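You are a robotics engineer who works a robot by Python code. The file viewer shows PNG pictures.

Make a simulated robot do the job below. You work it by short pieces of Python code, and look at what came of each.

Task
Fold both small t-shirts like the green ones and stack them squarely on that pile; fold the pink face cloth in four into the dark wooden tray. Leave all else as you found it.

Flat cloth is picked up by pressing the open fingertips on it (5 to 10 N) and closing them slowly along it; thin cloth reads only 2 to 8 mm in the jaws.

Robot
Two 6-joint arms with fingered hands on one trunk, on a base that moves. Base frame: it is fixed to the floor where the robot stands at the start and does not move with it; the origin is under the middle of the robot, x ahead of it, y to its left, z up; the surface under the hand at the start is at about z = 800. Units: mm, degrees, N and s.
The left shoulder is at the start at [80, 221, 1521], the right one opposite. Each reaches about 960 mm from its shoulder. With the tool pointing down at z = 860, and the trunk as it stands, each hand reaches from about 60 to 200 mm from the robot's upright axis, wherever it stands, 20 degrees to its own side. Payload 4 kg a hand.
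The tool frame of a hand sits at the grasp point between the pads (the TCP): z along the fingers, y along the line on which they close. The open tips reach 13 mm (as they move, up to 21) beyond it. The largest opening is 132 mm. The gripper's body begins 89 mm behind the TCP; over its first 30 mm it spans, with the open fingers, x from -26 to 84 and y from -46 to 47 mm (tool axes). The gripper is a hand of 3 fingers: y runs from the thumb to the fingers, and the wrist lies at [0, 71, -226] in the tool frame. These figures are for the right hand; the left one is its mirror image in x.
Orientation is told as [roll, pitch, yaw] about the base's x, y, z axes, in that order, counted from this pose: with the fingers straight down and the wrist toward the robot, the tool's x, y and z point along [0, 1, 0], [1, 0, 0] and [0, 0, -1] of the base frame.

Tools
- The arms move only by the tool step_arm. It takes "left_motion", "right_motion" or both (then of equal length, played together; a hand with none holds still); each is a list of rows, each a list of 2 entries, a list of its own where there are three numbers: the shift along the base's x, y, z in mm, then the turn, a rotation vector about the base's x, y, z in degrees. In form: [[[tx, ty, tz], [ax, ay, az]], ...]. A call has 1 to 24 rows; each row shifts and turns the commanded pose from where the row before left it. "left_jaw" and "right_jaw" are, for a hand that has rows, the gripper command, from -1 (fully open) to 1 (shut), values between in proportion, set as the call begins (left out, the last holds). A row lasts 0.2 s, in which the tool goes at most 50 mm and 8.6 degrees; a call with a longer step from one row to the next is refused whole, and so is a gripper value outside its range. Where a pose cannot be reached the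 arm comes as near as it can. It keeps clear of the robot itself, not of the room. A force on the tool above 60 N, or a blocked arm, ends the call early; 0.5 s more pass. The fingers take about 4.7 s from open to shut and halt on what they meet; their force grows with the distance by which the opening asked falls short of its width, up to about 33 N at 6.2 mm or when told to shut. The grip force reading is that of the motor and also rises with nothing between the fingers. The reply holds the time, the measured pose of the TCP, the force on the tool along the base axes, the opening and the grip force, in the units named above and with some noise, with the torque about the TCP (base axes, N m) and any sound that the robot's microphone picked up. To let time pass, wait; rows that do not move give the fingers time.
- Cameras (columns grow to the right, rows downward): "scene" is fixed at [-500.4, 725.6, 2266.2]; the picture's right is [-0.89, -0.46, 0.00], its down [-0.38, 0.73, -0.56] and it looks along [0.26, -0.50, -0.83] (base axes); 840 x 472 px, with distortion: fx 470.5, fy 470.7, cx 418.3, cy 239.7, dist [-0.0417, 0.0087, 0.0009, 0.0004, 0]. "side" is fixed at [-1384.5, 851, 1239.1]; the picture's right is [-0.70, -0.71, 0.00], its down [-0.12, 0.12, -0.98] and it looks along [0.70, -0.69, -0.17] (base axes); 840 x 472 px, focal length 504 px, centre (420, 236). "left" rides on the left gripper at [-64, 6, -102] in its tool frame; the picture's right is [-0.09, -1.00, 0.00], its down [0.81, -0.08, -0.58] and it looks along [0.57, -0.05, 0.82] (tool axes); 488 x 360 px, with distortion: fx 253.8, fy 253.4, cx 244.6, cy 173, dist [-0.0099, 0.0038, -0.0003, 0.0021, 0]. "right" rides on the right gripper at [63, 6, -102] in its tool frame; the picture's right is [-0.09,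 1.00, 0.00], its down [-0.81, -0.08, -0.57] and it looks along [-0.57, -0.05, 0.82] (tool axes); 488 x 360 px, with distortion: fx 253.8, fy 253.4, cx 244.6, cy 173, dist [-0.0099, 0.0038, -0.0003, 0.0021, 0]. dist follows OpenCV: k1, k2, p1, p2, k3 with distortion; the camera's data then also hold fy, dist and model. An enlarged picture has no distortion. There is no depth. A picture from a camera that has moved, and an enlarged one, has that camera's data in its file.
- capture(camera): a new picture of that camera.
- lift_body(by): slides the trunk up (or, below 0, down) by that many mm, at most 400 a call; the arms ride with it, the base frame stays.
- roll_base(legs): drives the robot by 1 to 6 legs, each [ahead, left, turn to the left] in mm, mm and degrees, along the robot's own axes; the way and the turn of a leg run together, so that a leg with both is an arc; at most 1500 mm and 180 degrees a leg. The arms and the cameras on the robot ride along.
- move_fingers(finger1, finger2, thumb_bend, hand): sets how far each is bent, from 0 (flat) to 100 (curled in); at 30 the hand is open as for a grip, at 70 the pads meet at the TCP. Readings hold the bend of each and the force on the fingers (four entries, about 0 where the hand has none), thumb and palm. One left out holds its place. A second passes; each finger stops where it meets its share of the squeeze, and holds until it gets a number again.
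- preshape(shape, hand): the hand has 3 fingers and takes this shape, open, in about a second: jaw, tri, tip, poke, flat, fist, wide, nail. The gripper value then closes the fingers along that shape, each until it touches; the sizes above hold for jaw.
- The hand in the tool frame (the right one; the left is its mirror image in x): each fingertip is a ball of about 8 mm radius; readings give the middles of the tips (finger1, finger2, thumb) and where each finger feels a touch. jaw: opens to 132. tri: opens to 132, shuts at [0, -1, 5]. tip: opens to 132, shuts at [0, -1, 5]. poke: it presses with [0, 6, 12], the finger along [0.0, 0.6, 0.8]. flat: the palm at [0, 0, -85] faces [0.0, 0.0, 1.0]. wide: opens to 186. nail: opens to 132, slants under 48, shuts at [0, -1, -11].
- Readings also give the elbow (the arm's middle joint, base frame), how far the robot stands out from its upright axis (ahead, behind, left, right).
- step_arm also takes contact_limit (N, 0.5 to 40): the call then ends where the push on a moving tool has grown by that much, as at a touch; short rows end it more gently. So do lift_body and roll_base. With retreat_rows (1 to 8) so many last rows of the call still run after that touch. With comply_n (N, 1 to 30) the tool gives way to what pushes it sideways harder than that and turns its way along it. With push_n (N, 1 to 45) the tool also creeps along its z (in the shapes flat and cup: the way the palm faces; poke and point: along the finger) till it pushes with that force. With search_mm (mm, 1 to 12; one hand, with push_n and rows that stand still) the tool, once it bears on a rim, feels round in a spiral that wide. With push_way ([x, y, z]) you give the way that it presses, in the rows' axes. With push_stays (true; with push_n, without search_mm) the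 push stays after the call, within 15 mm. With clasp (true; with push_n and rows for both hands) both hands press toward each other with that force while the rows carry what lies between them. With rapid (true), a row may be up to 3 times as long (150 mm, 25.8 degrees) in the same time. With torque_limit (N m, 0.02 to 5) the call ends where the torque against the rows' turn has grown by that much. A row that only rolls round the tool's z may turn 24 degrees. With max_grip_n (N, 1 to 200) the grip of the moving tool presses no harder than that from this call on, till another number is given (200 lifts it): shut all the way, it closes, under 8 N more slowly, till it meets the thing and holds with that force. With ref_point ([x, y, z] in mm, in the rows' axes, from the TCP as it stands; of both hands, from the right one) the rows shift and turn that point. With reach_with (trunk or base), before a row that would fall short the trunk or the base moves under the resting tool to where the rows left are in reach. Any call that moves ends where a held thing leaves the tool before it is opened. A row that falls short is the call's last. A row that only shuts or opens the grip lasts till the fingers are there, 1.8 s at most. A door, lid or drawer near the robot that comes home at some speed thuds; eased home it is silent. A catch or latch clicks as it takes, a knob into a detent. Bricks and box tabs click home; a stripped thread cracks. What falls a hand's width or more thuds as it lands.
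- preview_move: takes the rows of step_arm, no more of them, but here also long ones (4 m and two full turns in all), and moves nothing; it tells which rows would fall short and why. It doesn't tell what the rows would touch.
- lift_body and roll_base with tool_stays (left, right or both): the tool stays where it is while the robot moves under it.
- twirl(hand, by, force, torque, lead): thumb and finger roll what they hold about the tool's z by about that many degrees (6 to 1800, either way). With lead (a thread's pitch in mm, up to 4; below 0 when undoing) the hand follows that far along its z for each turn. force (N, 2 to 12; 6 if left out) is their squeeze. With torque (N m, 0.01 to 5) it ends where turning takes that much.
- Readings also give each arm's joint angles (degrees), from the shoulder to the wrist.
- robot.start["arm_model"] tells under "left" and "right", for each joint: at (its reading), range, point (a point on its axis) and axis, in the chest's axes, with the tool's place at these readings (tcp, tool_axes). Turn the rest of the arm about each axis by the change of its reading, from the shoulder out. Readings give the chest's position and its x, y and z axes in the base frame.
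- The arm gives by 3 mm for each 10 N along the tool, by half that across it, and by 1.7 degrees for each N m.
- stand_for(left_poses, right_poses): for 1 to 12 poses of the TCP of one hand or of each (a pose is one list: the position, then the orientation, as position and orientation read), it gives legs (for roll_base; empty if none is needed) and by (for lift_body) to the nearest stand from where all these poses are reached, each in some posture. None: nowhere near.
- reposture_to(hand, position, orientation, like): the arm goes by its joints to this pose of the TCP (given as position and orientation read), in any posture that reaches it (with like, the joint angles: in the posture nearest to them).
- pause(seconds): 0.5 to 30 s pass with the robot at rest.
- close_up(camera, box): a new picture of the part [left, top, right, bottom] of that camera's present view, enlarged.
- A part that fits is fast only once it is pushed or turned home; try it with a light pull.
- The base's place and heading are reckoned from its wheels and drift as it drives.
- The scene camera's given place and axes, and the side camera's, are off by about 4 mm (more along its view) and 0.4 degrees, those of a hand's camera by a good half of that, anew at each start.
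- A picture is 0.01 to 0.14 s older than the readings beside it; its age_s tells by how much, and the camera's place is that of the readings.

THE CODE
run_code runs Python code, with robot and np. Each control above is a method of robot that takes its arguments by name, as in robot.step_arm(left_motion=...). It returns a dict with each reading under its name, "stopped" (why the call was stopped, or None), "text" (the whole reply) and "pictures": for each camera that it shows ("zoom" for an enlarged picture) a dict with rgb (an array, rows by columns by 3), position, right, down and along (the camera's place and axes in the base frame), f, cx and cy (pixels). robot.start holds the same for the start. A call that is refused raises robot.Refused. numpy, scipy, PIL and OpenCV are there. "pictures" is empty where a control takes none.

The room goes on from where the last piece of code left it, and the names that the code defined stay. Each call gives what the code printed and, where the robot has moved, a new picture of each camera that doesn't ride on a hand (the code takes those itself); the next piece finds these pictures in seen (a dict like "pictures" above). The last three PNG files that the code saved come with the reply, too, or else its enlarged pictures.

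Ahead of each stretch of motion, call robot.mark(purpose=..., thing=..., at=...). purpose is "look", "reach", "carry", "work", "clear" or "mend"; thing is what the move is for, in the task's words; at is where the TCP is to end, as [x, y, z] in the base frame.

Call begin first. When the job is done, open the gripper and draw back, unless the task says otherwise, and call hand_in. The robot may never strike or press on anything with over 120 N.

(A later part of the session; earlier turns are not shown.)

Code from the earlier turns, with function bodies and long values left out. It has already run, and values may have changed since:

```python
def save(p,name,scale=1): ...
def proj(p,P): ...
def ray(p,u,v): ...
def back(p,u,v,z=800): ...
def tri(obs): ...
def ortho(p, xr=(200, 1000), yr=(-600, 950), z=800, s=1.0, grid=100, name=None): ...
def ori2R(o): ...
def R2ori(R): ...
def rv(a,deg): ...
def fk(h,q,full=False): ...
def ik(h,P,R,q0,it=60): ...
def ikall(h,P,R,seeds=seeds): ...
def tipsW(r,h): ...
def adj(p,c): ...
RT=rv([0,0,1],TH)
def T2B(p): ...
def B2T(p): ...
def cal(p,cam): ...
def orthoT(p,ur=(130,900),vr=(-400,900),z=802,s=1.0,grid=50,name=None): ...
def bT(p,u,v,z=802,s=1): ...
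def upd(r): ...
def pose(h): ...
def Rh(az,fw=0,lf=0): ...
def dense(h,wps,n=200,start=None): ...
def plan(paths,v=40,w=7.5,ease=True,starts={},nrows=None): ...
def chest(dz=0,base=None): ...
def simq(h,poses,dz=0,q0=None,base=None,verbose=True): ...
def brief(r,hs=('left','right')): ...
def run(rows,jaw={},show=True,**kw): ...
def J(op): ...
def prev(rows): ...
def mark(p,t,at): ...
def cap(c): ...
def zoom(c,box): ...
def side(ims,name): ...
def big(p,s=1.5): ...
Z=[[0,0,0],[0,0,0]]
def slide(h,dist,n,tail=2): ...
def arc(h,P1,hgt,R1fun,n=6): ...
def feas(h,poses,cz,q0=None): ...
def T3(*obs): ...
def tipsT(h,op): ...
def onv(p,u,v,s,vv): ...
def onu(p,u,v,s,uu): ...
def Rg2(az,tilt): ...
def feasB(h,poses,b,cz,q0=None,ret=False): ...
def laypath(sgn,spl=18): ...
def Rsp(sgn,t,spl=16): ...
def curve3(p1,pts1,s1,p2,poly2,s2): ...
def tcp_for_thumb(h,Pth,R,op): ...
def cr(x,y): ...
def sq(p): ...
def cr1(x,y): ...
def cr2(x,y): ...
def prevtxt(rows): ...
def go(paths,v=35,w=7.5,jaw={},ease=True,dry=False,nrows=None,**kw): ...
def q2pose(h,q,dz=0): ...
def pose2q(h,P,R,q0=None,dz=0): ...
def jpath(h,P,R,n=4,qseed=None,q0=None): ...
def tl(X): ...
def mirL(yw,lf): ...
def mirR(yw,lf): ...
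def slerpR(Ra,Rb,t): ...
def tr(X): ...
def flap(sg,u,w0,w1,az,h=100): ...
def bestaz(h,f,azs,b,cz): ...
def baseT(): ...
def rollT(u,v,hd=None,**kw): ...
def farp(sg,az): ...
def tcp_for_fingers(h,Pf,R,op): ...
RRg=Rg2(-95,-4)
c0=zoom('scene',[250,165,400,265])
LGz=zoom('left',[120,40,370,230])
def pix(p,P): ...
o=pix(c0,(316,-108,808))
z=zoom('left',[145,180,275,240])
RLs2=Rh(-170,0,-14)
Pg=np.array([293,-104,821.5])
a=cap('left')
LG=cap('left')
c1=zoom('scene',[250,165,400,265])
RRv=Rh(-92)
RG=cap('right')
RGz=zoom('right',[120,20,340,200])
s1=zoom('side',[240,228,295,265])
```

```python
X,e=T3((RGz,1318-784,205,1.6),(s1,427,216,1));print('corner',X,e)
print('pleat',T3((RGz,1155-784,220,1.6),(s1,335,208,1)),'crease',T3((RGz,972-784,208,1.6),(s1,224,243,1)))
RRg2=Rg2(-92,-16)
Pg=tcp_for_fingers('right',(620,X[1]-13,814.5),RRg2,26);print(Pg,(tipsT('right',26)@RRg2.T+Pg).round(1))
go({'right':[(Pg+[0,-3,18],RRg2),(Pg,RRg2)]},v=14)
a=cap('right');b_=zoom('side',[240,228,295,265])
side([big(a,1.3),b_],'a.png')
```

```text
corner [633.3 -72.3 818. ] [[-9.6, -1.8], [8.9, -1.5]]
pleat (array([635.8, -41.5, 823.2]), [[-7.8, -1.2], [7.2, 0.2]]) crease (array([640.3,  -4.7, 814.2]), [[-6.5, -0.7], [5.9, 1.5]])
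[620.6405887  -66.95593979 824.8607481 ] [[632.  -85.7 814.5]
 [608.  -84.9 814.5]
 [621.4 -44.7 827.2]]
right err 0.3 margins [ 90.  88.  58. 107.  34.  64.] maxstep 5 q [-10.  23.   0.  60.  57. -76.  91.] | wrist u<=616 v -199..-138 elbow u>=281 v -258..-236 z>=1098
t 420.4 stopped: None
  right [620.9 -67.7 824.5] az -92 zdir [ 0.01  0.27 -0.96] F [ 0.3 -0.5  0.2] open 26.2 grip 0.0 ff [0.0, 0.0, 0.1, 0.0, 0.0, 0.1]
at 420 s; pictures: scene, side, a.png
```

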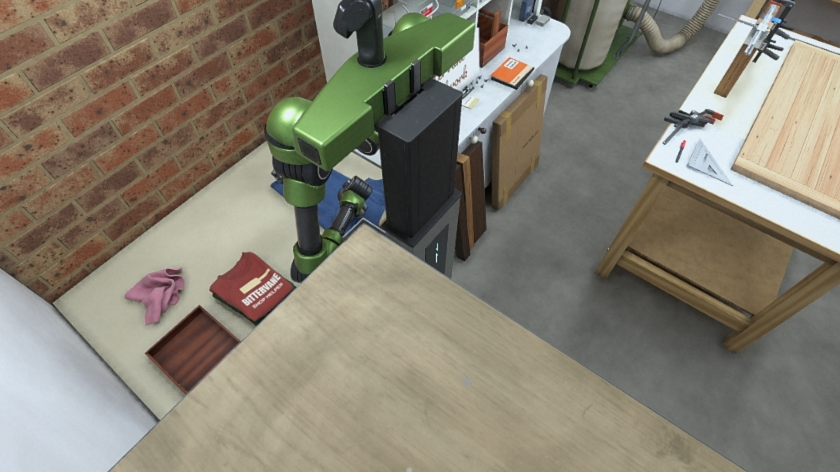

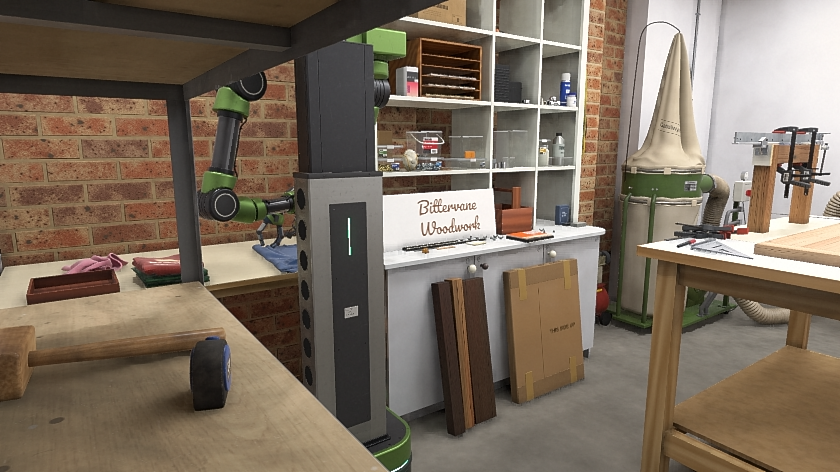

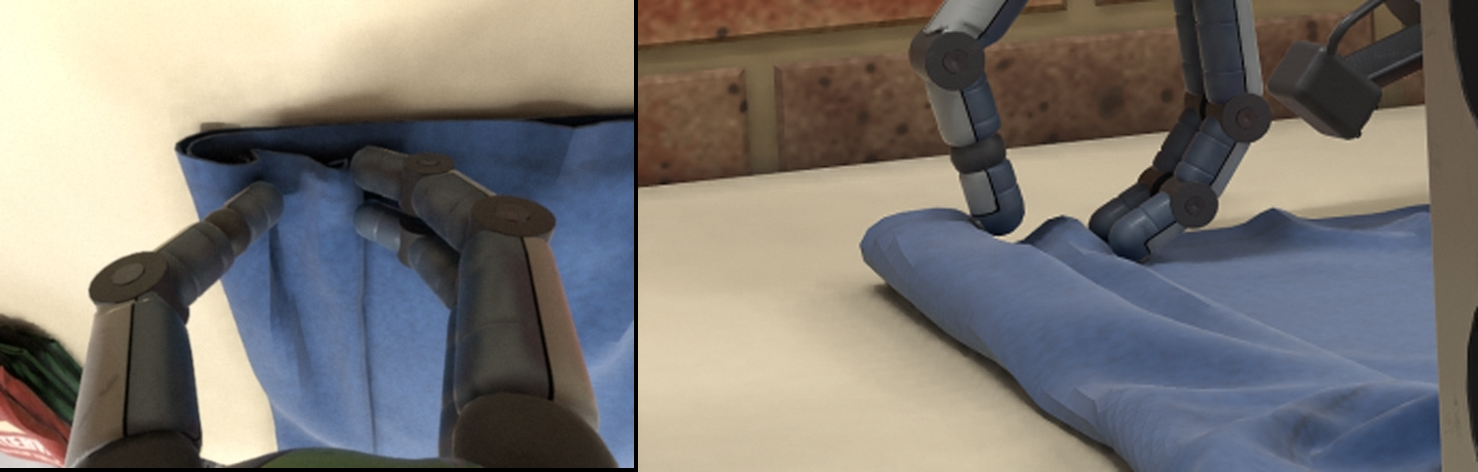

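```python
RRg2=Rg2(-92,-6)
Pg=tcp_for_fingers('right',(621,-88,812.5),RRg2,26);print(Pg,(tipsT('right',26)@RRg2.T+Pg).round(1))
go({'right':[(Pg,RRg2)]},v=6,w=4)
mark('work','blue t-shirt',Pg+[0,10,2])
d=(RT@np.array([0,2.2,0.3])).tolist()
run({'right':[[d,[0,0,0]]]*5+[Z]*4},jaw={'right':1})
a=cap('right');b_=zoom('side',[240,228,295,265])
side([big(a,1.5),b_],'a.png')
```

```text
[621.69364527 -68.13659824 819.51599078] [[633.  -88.4 812.5]
 [609.  -87.6 812.5]
 [622.5 -45.9 817.9]]
right err 0.2 margins [ 93.  89.  58. 109.  39.  74.] maxstep 4 q [-14.  24.   0.  60.  46. -75.  98.] | wrist u<=618 v -191..-161 elbow u>=287 v -255..-243 z>=1101
t 421.6 stopped: None
  right [621.8 -67.6 820.1] az -92 zdir [ 0.    0.11 -0.99] F [-0.1 -0.9  0.7] open 26.2 grip 0.0 ff [0.0, 0.0, 0.1, 0.1, 0.0, 0.0]
t 423.8 stopped: None
  right [621.7 -56.6 821.5] az -92 zdir [ 0.    0.11 -0.99] F [ 0.1 -0.4  0.9] open 0.0 grip 33.0 ff [0.0, 0.0, 0.0, 0.1, 0.0, 0.0]
at 424 s; pictures: scene, side, a.png
```

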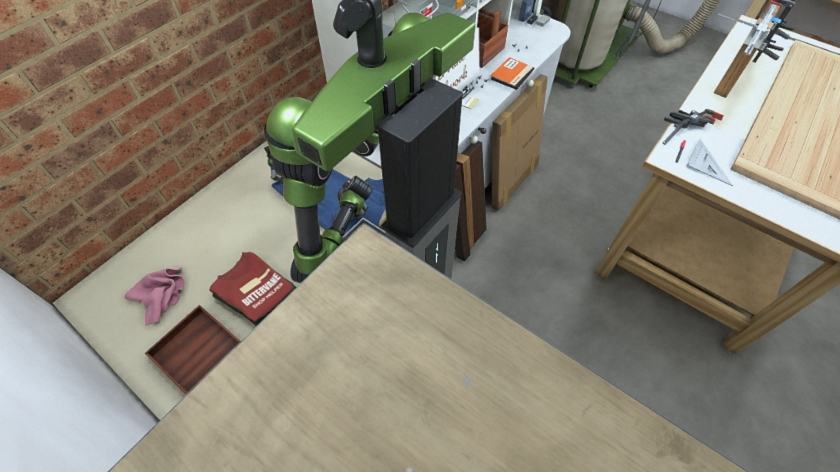

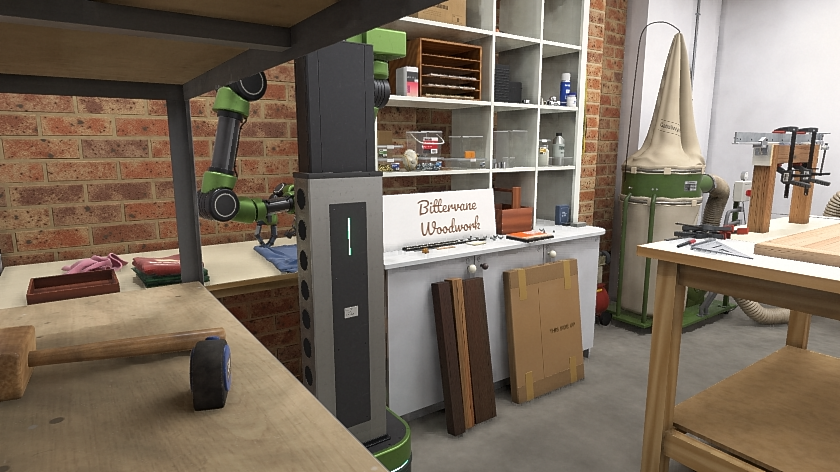

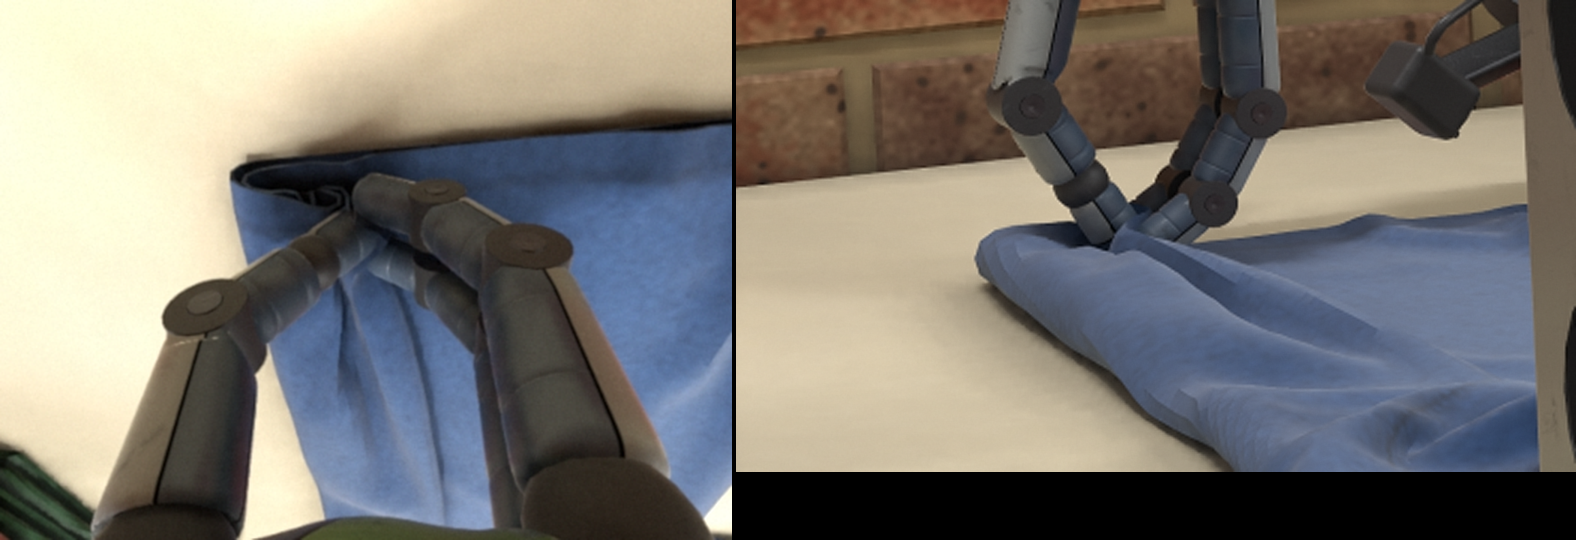

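```python
mark('mend','blue t-shirt',(626,45,856))
go({'right':[((623,-35,850),RRg2),((625,10,862),RRg2),((627,48,853),RRg2)],'left':[((260,-85,880),RLs2),((265,-25,920),RLs2),((268,35,925),RLs2)]},v=16)
RG=cap('right');LG=cap('left');side([big(LG,1.5),big(RG,1.5)],'a.png')
s1=zoom('side',[215,205,305,285]); save(s1,'b.png',1.4)
```

```text
right err 0.3 margins [ 82.  91.  51. 118.  39.  65.] maxstep 2 q [-25.  33.   0.  53.  44. -67. 106.] | wrist u<=623 v -149..-45 elbow u>=292 v -238..-190 z>=1106
left err 0.5 margins [ 36.  23.   5. 128.  35.  49.] maxstep 5 q [ -39.  -43.    0.  142.  -22.  -66. -123.] | wrist u<=197 v -68..77 elbow u>=-68 v 255..306 z>=1069
t 427.0 stopped: None
  right [626.9  48.1 852.2] az -92 zdir [ 0.    0.1  -0.99] F [ 0.2 -0.6  0.8] open 0.0 grip 32.9 ff [0.1, 0.0, 0.0, 0.0, 0.0, 0.0]
  left [268.6  35.5 925.4] az -170 zdir [ 0.   -0.24 -0.97] F [-1.2 -0.1 -1.8] open 0.0 grip 33.2 ff [0.0, 0.0, 0.0, 0.1, 0.0, 0.1]
at 427 s; pictures: scene, side, a.png, b.png
```

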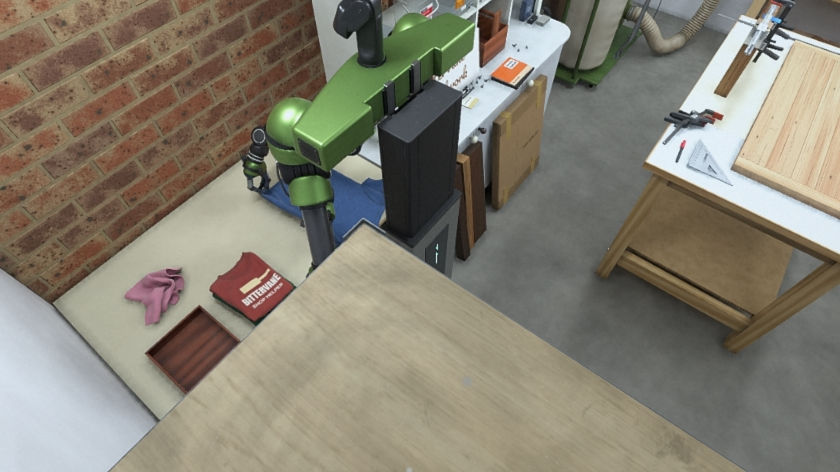

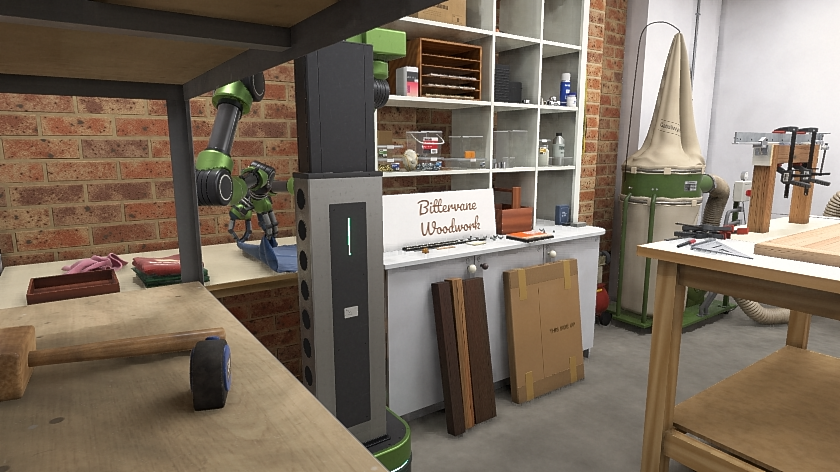

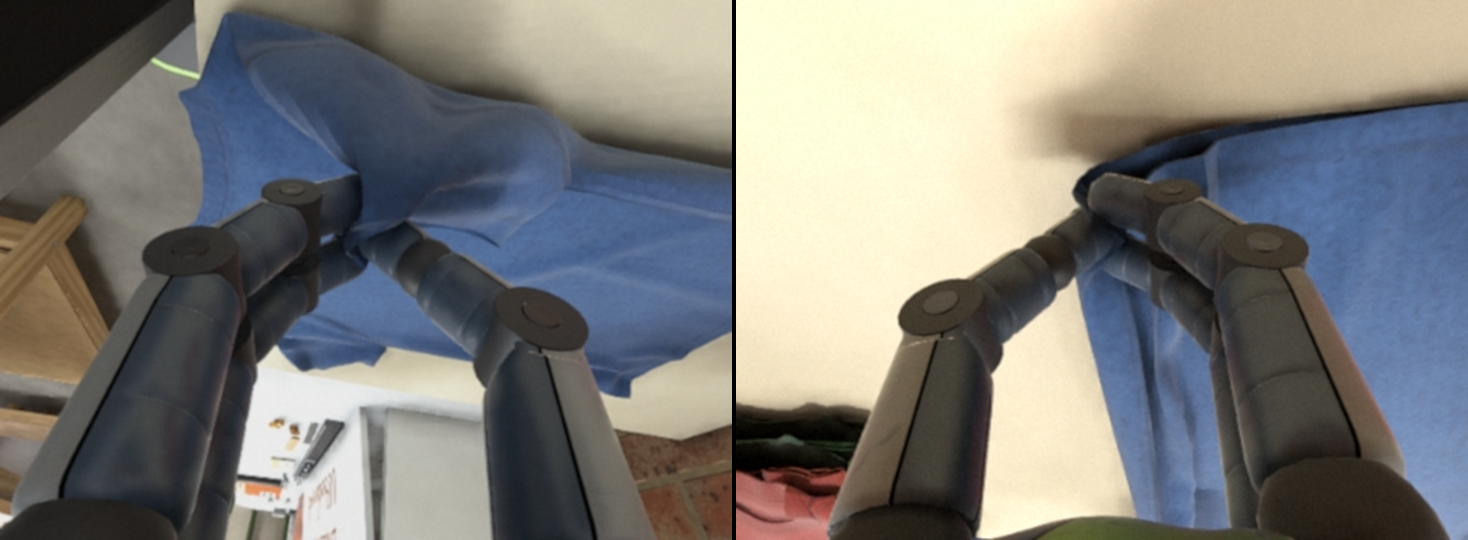

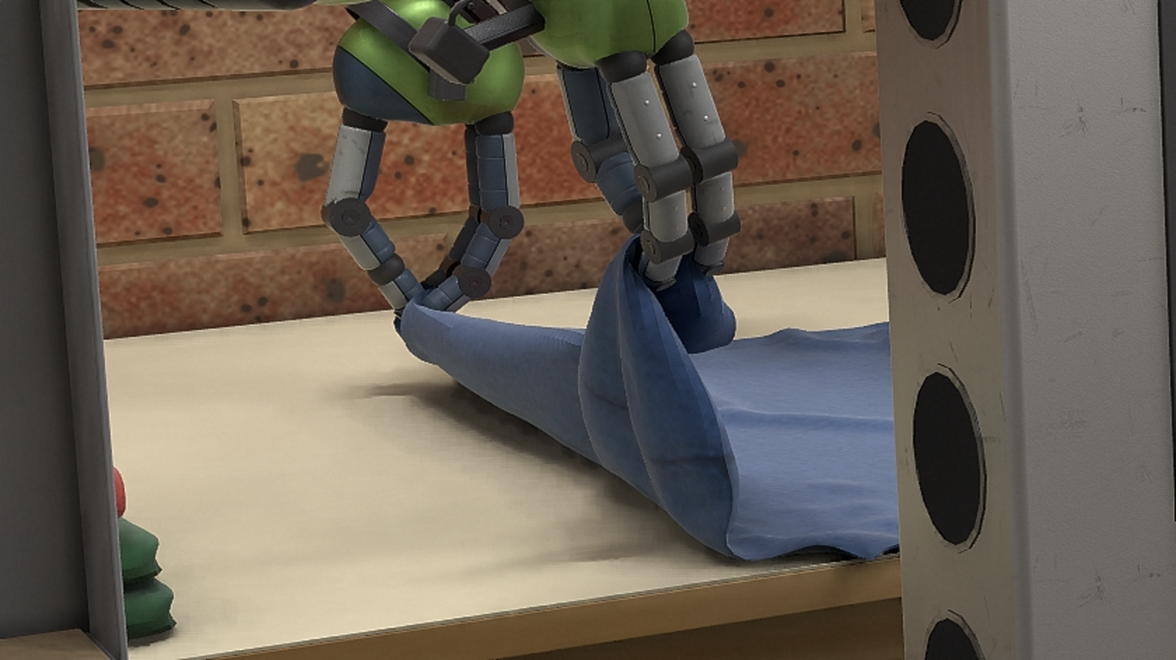

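```python
RRe2=Rg2(-92,-22)
mark('work','blue t-shirt',(270,-90,832))
go({'right':[((627,22,852),Rg2(-92,-12)),((627,2,843),Rg2(-92,-18)),((627,-9,830),RRe2)],'left':[((268,-22,912),RLs2),((269,-70,872),RLs2),((270,-90,832),RLs2)]},v=14)
RG=cap('right');LG=cap('left');side([big(LG,1.5),big(RG,1.5)],'a.png')
s1=zoom('side',[215,225,305,285]); save(s1,'b.png',1.4)
c1=zoom('scene',[250,165,400,265]); side([orthoT(RG,(130,680),(-360,120),z=808,s=1.3),orthoT(c1,(130,680),(-360,120),z=808,s=1.3)],'c.png')
```

```text
right err 0.3 margins [ 82.  92.  51. 100.  44.  66.] maxstep 2 q [-14.  27.   0.  53.  64. -71.  88.] | wrist u<=623 v -158..-51 elbow u>=300 v -239..-192 z>=1112
left err 0.5 margins [ 42.  25.   5. 130.  38.  52.] maxstep 5 q [-65. -25.   0. 118. -34. -73. -96.] | wrist u<=200 v -47..69 elbow u>=-57 v 263..305 z>=1074
t 430.6 stopped: None
  right [627.3  -9.5 830.7] az -92 zdir [ 0.01  0.37 -0.93] F [-0.2 -0.  -0.1] open 0.0 grip 32.7 ff [0.0, 0.0, 0.0, 0.0, 0.1, 0.0]
  left [269.2 -89.9 831.9] az -171 zdir [ 0.01 -0.24 -0.97] F [-1.4  0.3 -1.4] open 0.0 grip 33.0 ff [0.1, 0.0, 0.0, 0.1, 0.1, 0.0]
at 431 s; pictures: scene, side, a.png, b.png, c.png
```

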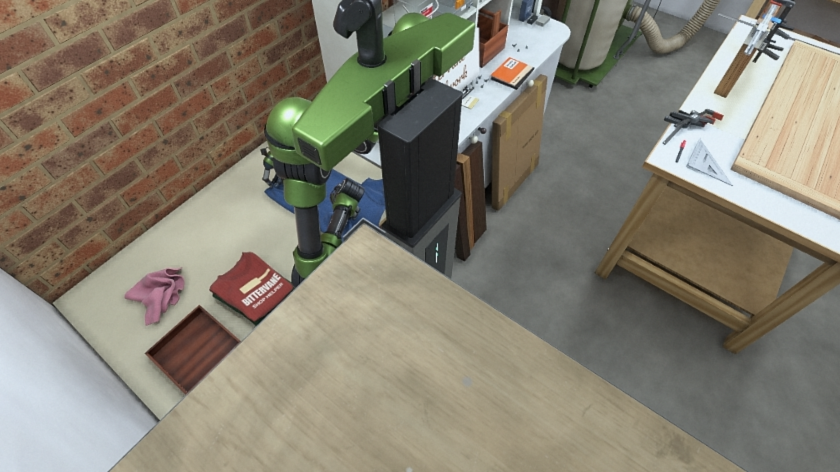

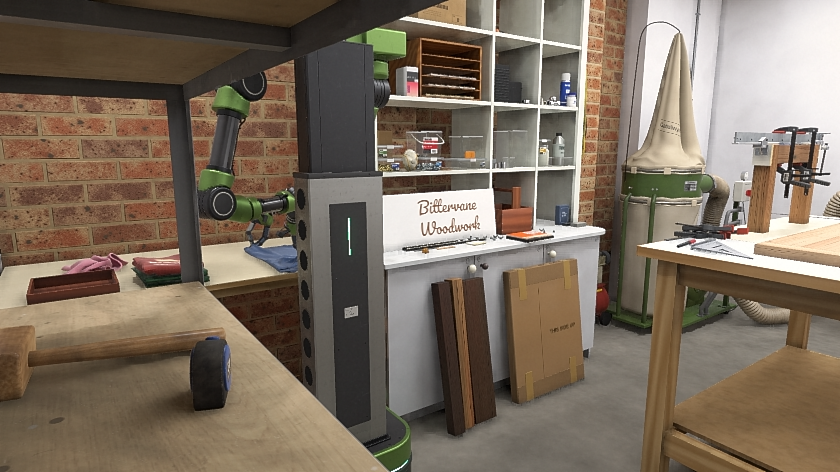

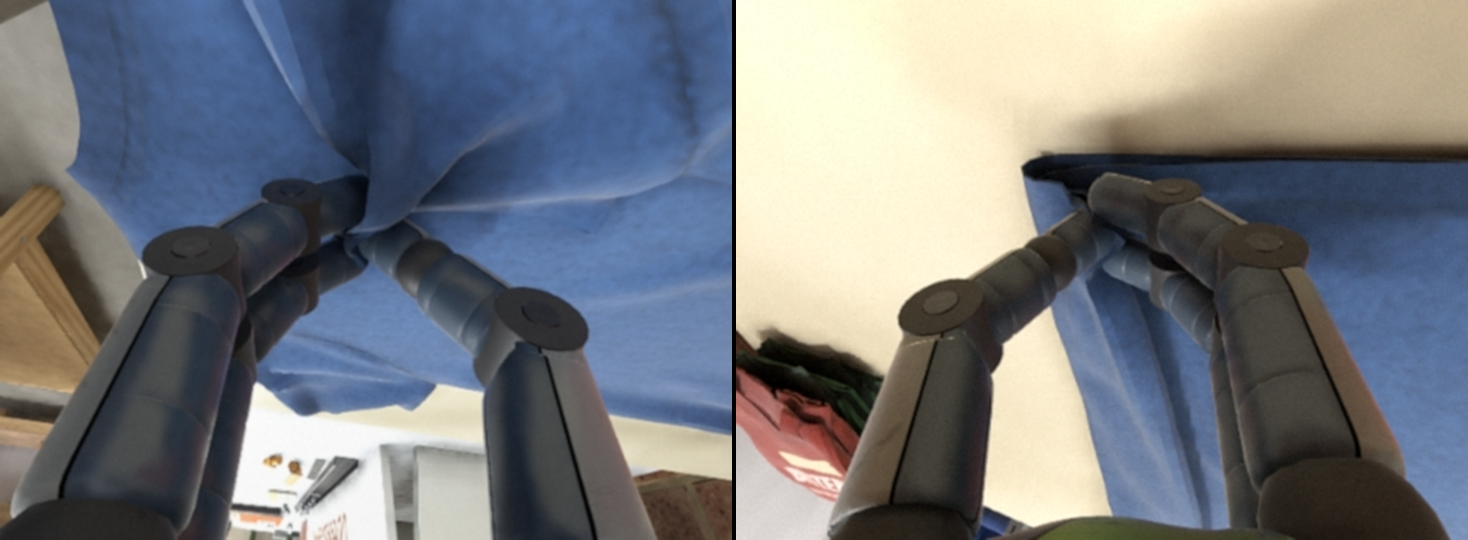

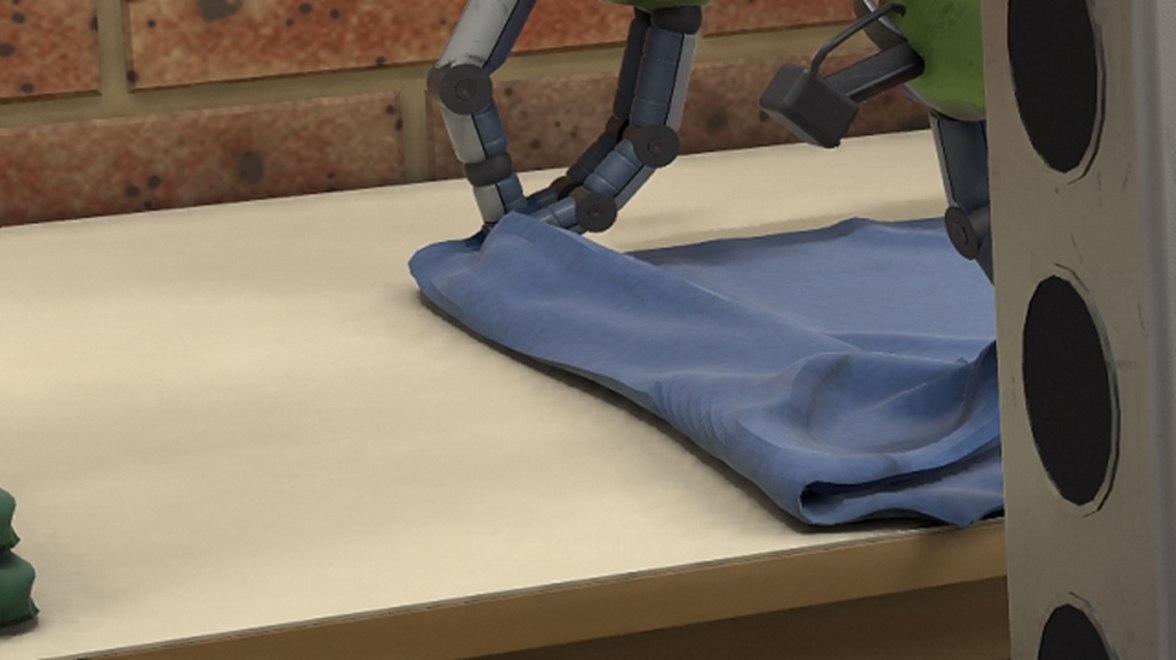

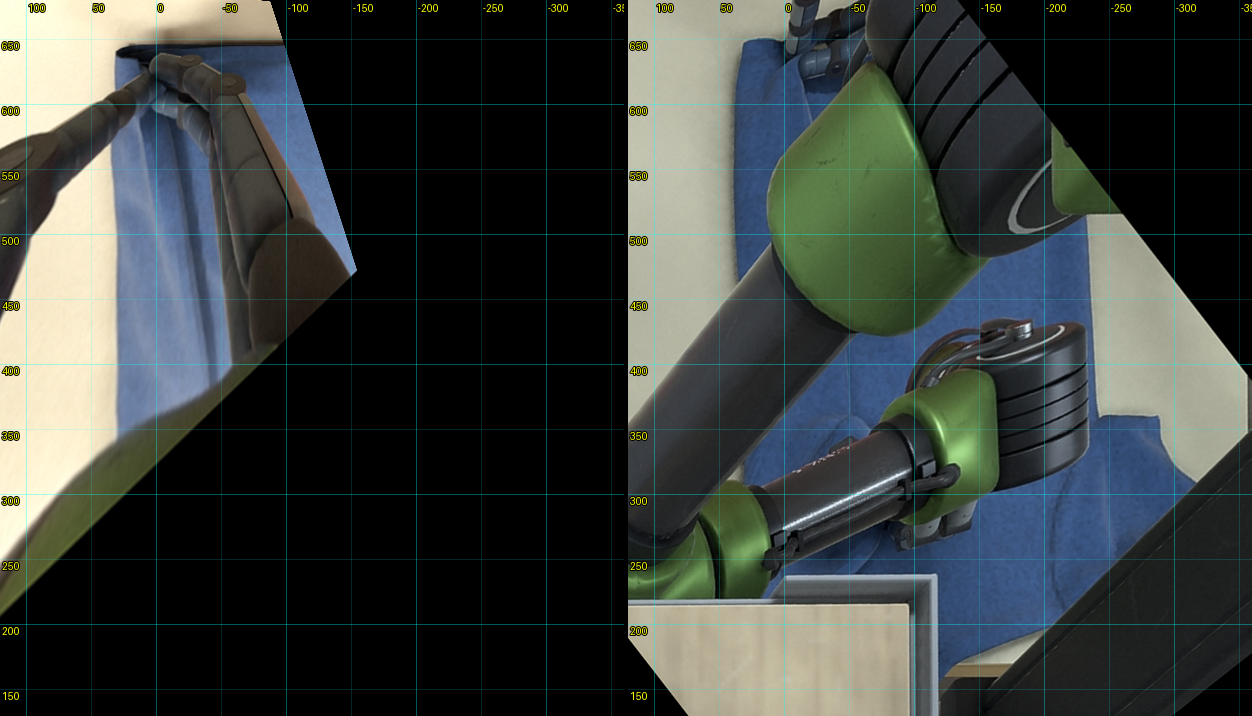

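```python
mark('clear','blue t-shirt',(627,-22,880))
run({'left':[Z],'right':[Z]},jaw={'left':J(34),'right':J(22)})
a=cap('right')
go({'right':[((627,-16,842),RRe2),((626,-24,875),Rg2(-93,-15))],'left':[((270,-92,848),RLs2),((271,-105,880),RLs2)]},v=12)
RG=cap('right');LG=cap('left');side([big(a,1.1),big(RG,1.1),big(LG,1.1)],'a.png')
s1=zoom('side',[215,225,305,285]); save(s1,'b.png',1.4)
side([orthoT(RG,(130,680),(-360,120),z=808,s=1.3),orthoT(LG,(130,680),(-360,120),z=806,s=1.3)],'c.png')
```

```text
t 431.8 stopped: None
  left [269.5 -90.2 832. ] az -171 zdir [ 0.   -0.24 -0.97] F [-1.3  0.3 -1.4] open 35.2 grip 0.1 ff [0.0, 0.0, 0.1, 0.1, 0.0, 0.0]
  right [627.2  -9.5 830.6] az -92 zdir [ 0.01  0.37 -0.93] F [-0.2 -0.1  0.1] open 22.1 grip 0.1 ff [0.0, 0.1, 0.0, 0.0, 0.1, 0.0]
right err 0.2 margins [ 92.  90.  52. 101.  39.  70.] maxstep 3 q [-15.  24.   0.  67.  53. -76. 102.] | wrist u<=622 v -165..-150 elbow u>=288 v -243..-240 z>=1104
left err 0.2 margins [ 41.  41.  23. 130.  34.  72.] maxstep 2 q [ -66.  -23.    0.  124.  -34.  -81. -100.] | wrist u<=201 v -62..-47 elbow u>=54 v 251..264 z>=1069
t 433.8 stopped: None
  right [625.8 -23.9 874.8] az -93 zdir [ 0.01  0.27 -0.96] F [ 0.1 -0.3 -0.1] open 22.1 grip 0.0 ff [0.1, 0.0, 0.0, 0.1, 0.1, 0.0]
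  left [ 270.7 -105.1  879.5] az -170 zdir [-0.   -0.24 -0.97] F [-1.9  0.4 -1.3] open 34.9 grip 0.1 ff [0.0, 0.0, 0.1, 0.0, 0.1, 0.0]
at 434 s; pictures: scene, side, a.png, b.png, c.png
```

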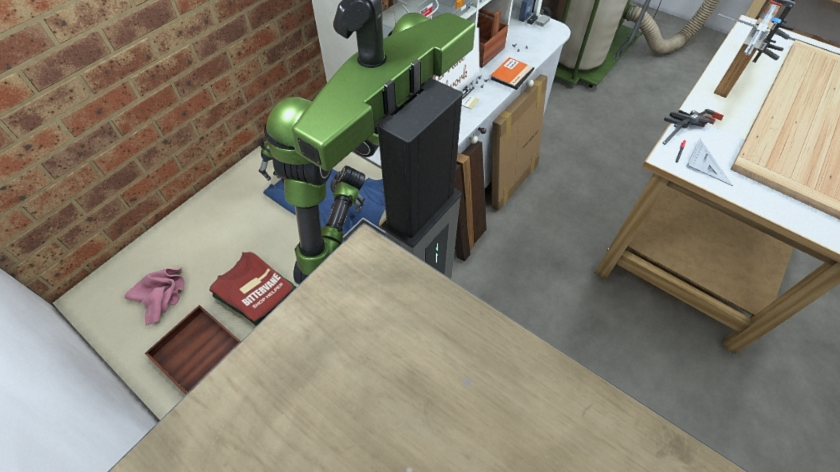

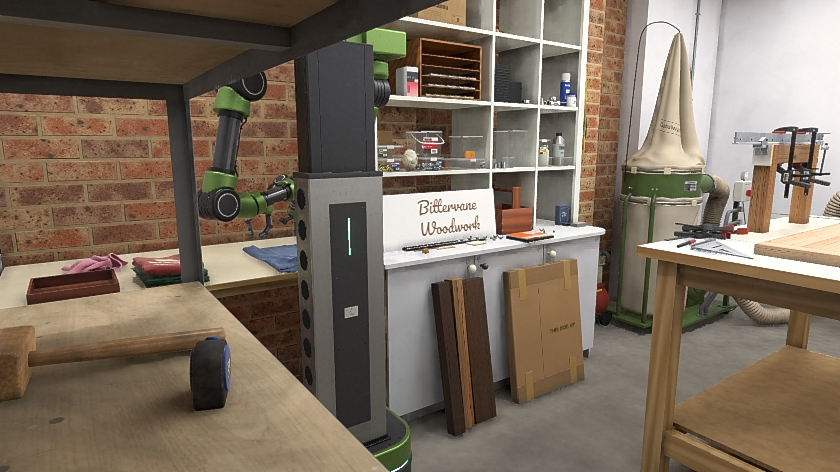

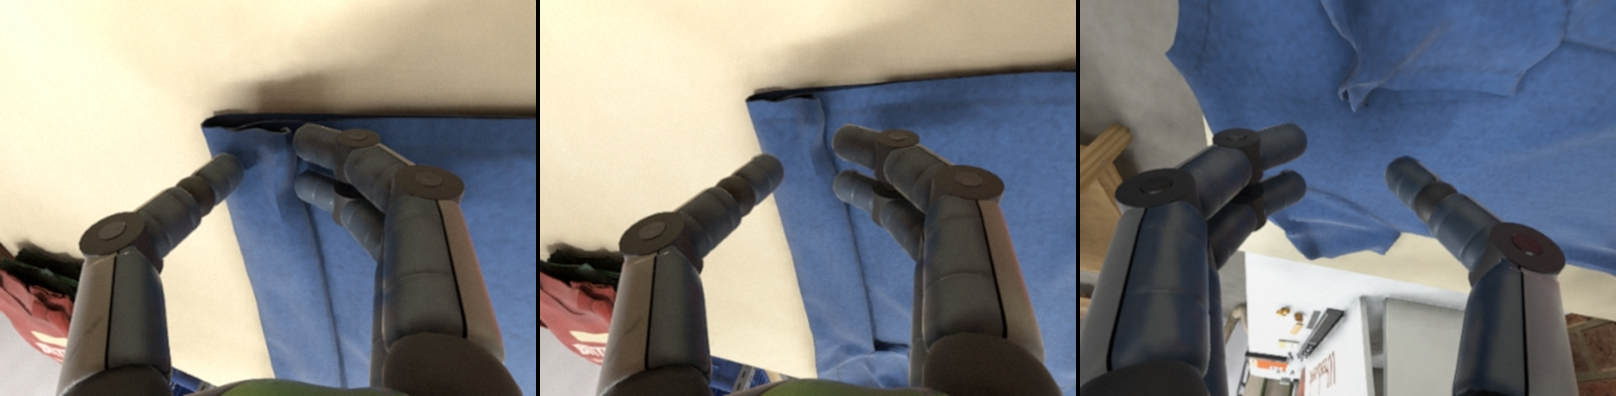

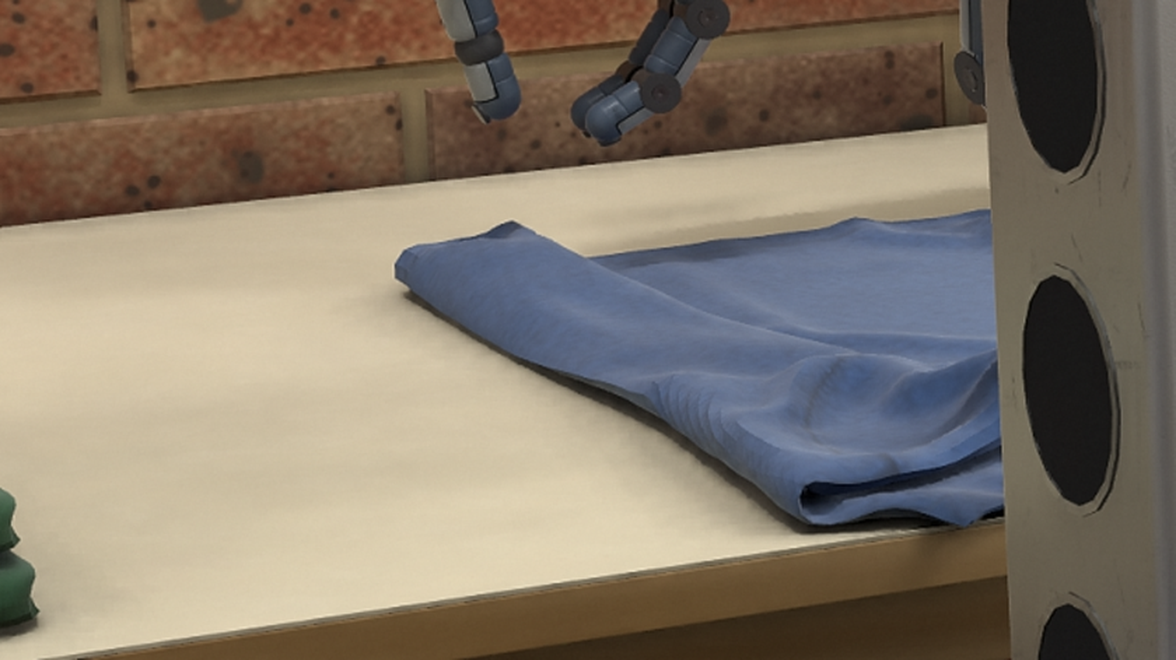

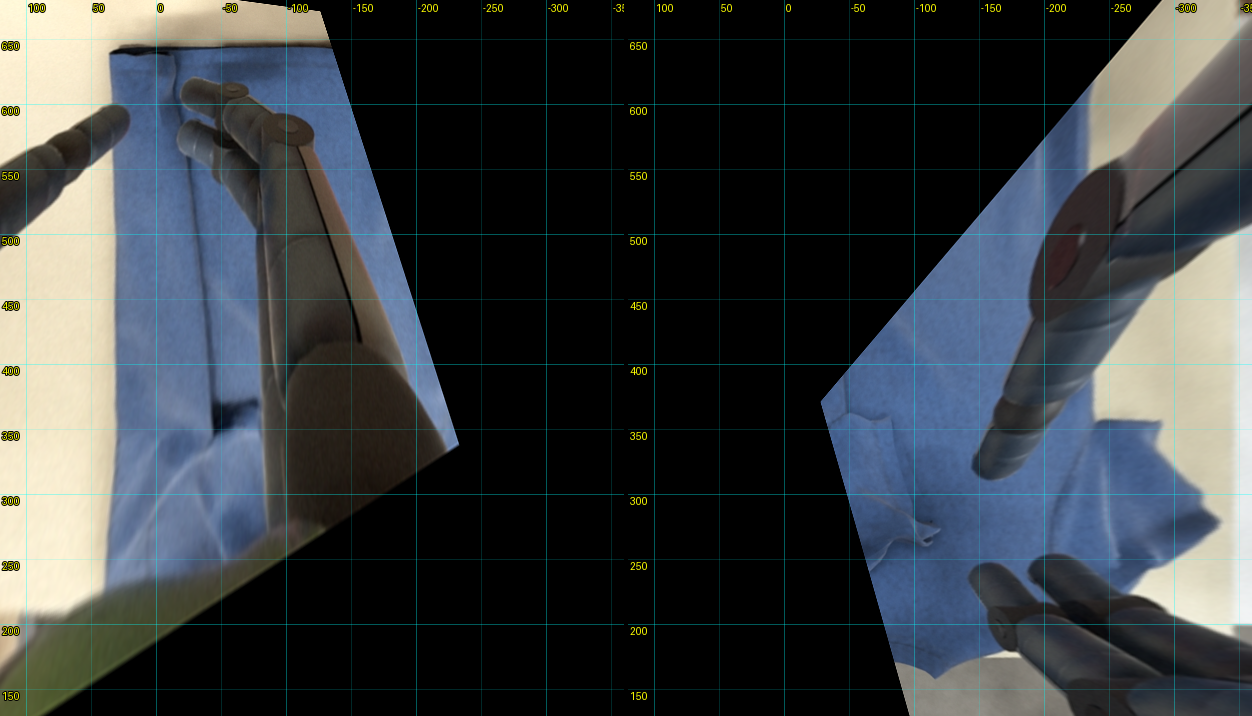

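```python
mark('reach','blue t-shirt',(622,-228,830))
r=upd(robot.lift_body(by=40));brief(r)
RLr=rv([0,0,1],18)@Rh(180,0,-33)
RRg=Rg2(-95,-4)
paths={'left':[((276,-200,905),slerpR(RLs2,RLr,.6)),((280,-290,868),RLr)],'right':[((624,-150,905),Rg2(-94,-8)),((620,-228,862),RRg)]}
go(paths,v=35,dry=True)
go({'left':[((280,-290,868),RLr),((278,-310,822),RLr)],'right':[((620,-228,862),RRg),((620,-228,816),RRg)]},v=35,dry=True)
```

```text
t 435.0 stopped: None
  left [ 271.3 -104.7  919.5] az -170 zdir [-0.   -0.24 -0.97] F [-1.6  0.2 -1.5] open 34.9 grip 0.0 ff [0.1, 0.0, 0.0, 0.1, 0.1, 0.0]
  right [625.8 -23.3 914.7] az -93 zdir [ 0.01  0.27 -0.96] F [ 0.  -0.2  0. ] open 22.1 grip 0.0 ff [0.0, 0.0, 0.0, 0.0, 0.0, 0.0]
left err 0.1 margins [ 28.  44.  24. 117.  35.  75.] maxstep 7 q [-79.  -4.   0.  94. -47. -71. -62.] | wrist u<=200 v -195..-67 elbow u>=66 v 140..247 z>=1093
right err 0.3 margins [ 93.  86.  66. 111.  27.  70.] maxstep 3 q [  3.  20.   0.  68.  44. -87.  90.] | wrist u<=619 v -313..-165 elbow u>=271 v -297..-246 z>=1131
ok 8 rows
left err 0.4 margins [ 27.  45.  24. 115.  34.  75.] maxstep 7 q [-80.   0.   0.  82. -49. -66. -55.] | wrist u<=201 v -215..-75 elbow u>=70 v 113..240 z>=1093
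right err 0.4 margins [ 94.  86.  55. 111.  26.  71.] maxstep 6 q [  3.  22.   0.  57.  45. -81.  84.] | wrist u<=618 v -315..-173 elbow u>=270 v -298..-249 z>=1130
ok 10 rows
at 435 s; pictures: scene, side
```

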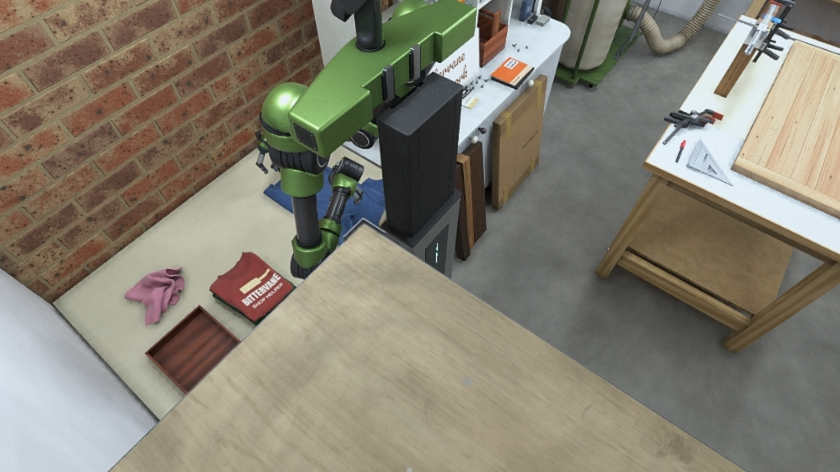

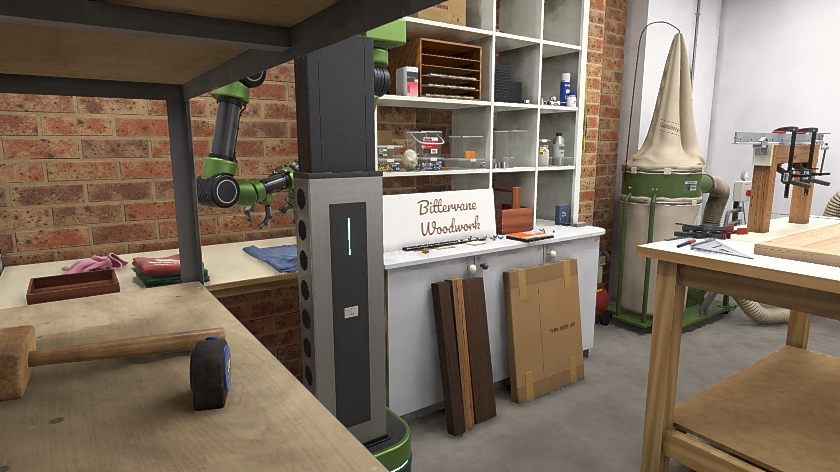

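```python
import inspect
print({k:[(np.round(p[0]),) for p in v] for k,v in paths.items()})
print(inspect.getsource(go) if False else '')
print(pose('left')[0], pose('right')[0], baseT())
go(paths,v=35,dry=True)
```

```text
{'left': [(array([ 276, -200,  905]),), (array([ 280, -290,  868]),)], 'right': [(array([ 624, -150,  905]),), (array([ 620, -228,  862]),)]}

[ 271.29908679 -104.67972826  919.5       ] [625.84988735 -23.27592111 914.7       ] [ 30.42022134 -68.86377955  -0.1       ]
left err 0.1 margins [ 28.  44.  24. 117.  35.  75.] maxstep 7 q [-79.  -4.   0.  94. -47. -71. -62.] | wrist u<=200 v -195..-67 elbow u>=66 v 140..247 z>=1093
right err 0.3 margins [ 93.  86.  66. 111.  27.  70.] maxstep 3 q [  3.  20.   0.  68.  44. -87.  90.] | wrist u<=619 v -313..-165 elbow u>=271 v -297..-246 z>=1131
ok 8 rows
at 435 s; pictures: scene, side
```

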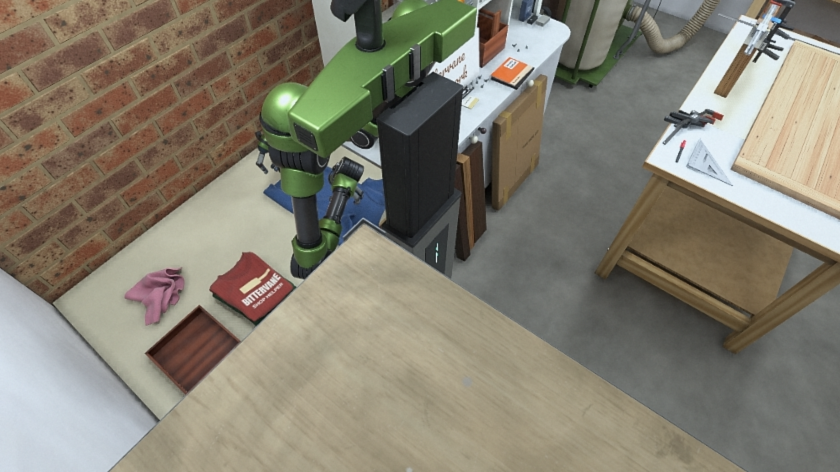

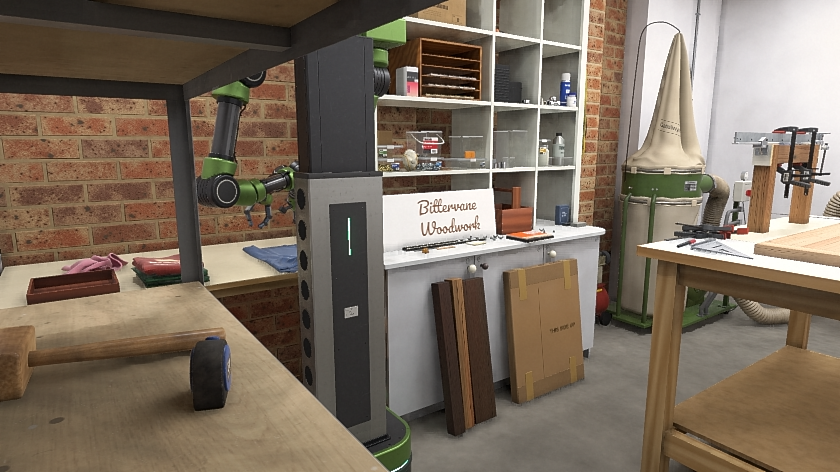

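```python
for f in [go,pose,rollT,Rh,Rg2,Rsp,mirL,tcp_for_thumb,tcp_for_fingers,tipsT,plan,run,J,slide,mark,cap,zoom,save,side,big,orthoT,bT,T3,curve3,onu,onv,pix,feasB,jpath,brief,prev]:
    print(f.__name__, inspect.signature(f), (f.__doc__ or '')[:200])
mark('reach','blue t-shirt right sleeve and hem corner',[280,-290,868])
r=go(paths,v=35,jaw={'left':J(45),'right':J(30)})
pl=cap('left'); pr=cap('right')
big(pl,'l.png') if False else None
```

```text
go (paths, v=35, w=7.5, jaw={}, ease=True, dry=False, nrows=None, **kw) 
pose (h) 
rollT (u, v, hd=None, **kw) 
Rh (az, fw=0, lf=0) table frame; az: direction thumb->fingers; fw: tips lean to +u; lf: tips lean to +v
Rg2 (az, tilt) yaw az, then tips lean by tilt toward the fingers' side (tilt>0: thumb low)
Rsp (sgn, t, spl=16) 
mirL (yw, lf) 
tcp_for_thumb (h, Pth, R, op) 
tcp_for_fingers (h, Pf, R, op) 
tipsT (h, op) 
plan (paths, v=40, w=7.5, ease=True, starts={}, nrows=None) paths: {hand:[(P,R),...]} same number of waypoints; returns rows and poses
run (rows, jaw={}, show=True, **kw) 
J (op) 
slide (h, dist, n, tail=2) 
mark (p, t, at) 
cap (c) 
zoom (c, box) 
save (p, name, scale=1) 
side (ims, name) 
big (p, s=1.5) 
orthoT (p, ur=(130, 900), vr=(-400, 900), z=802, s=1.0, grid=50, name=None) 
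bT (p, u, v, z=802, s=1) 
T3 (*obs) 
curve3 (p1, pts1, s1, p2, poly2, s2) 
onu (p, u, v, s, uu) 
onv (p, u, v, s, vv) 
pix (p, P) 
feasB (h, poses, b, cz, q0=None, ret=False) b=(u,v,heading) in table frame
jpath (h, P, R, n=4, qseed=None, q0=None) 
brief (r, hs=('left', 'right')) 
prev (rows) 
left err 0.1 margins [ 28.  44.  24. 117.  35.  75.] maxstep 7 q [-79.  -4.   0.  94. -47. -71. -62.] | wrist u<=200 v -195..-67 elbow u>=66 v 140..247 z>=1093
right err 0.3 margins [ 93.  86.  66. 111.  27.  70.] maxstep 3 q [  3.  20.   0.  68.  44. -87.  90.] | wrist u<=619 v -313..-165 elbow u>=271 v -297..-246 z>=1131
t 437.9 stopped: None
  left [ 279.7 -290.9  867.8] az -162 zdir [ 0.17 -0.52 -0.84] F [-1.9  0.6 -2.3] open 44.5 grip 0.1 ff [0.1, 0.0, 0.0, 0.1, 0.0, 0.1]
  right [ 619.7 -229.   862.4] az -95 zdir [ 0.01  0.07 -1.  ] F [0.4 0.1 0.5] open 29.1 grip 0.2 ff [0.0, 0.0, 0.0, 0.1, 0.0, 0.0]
at 438 s; pictures: scene, side
```

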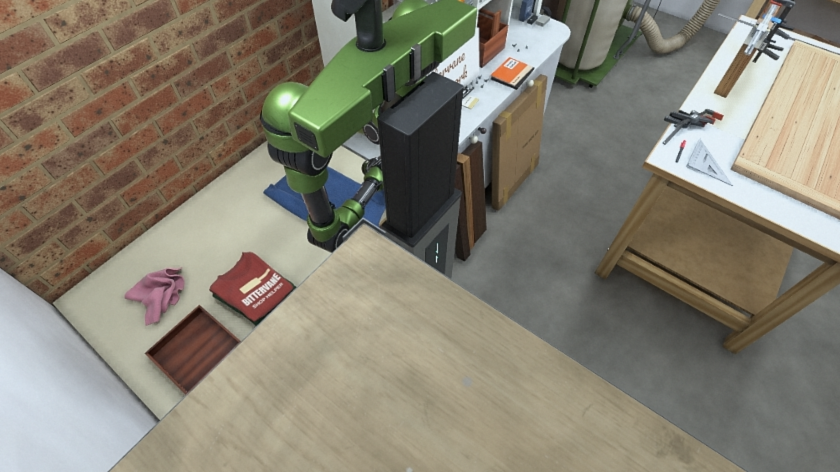

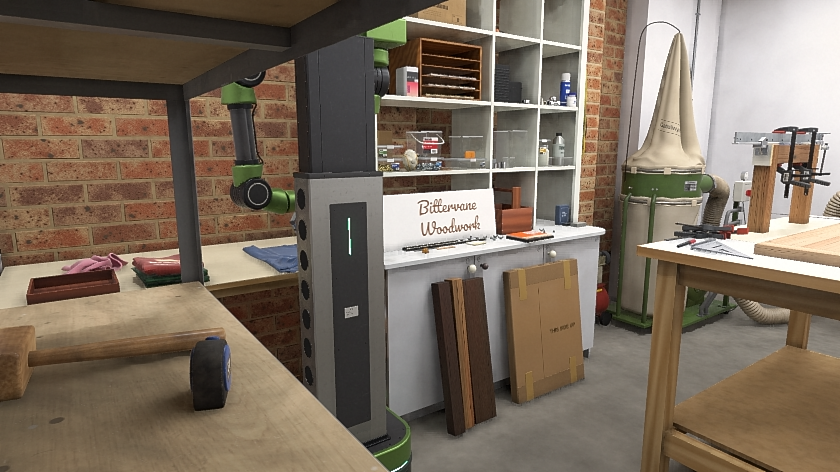

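```python
save(pl,'l.png',2); save(pr,'r.png',2)
o=orthoT(pl,(150,450),(-400,-150),z=808,s=3,name='ol.png')
print(tipsT('left',45)); print(tipsT('right',30))
```

```text
[[ 12.   30.    4.9]
 [-12.   30.    4.9]
 [  0.  -31.5   3.9]]
[[ 12.   22.5   4.9]
 [-12.   22.5   4.9]
 [  0.  -24.    3.9]]
at 438 s; pictures: l.png, r.png, ol.png
```

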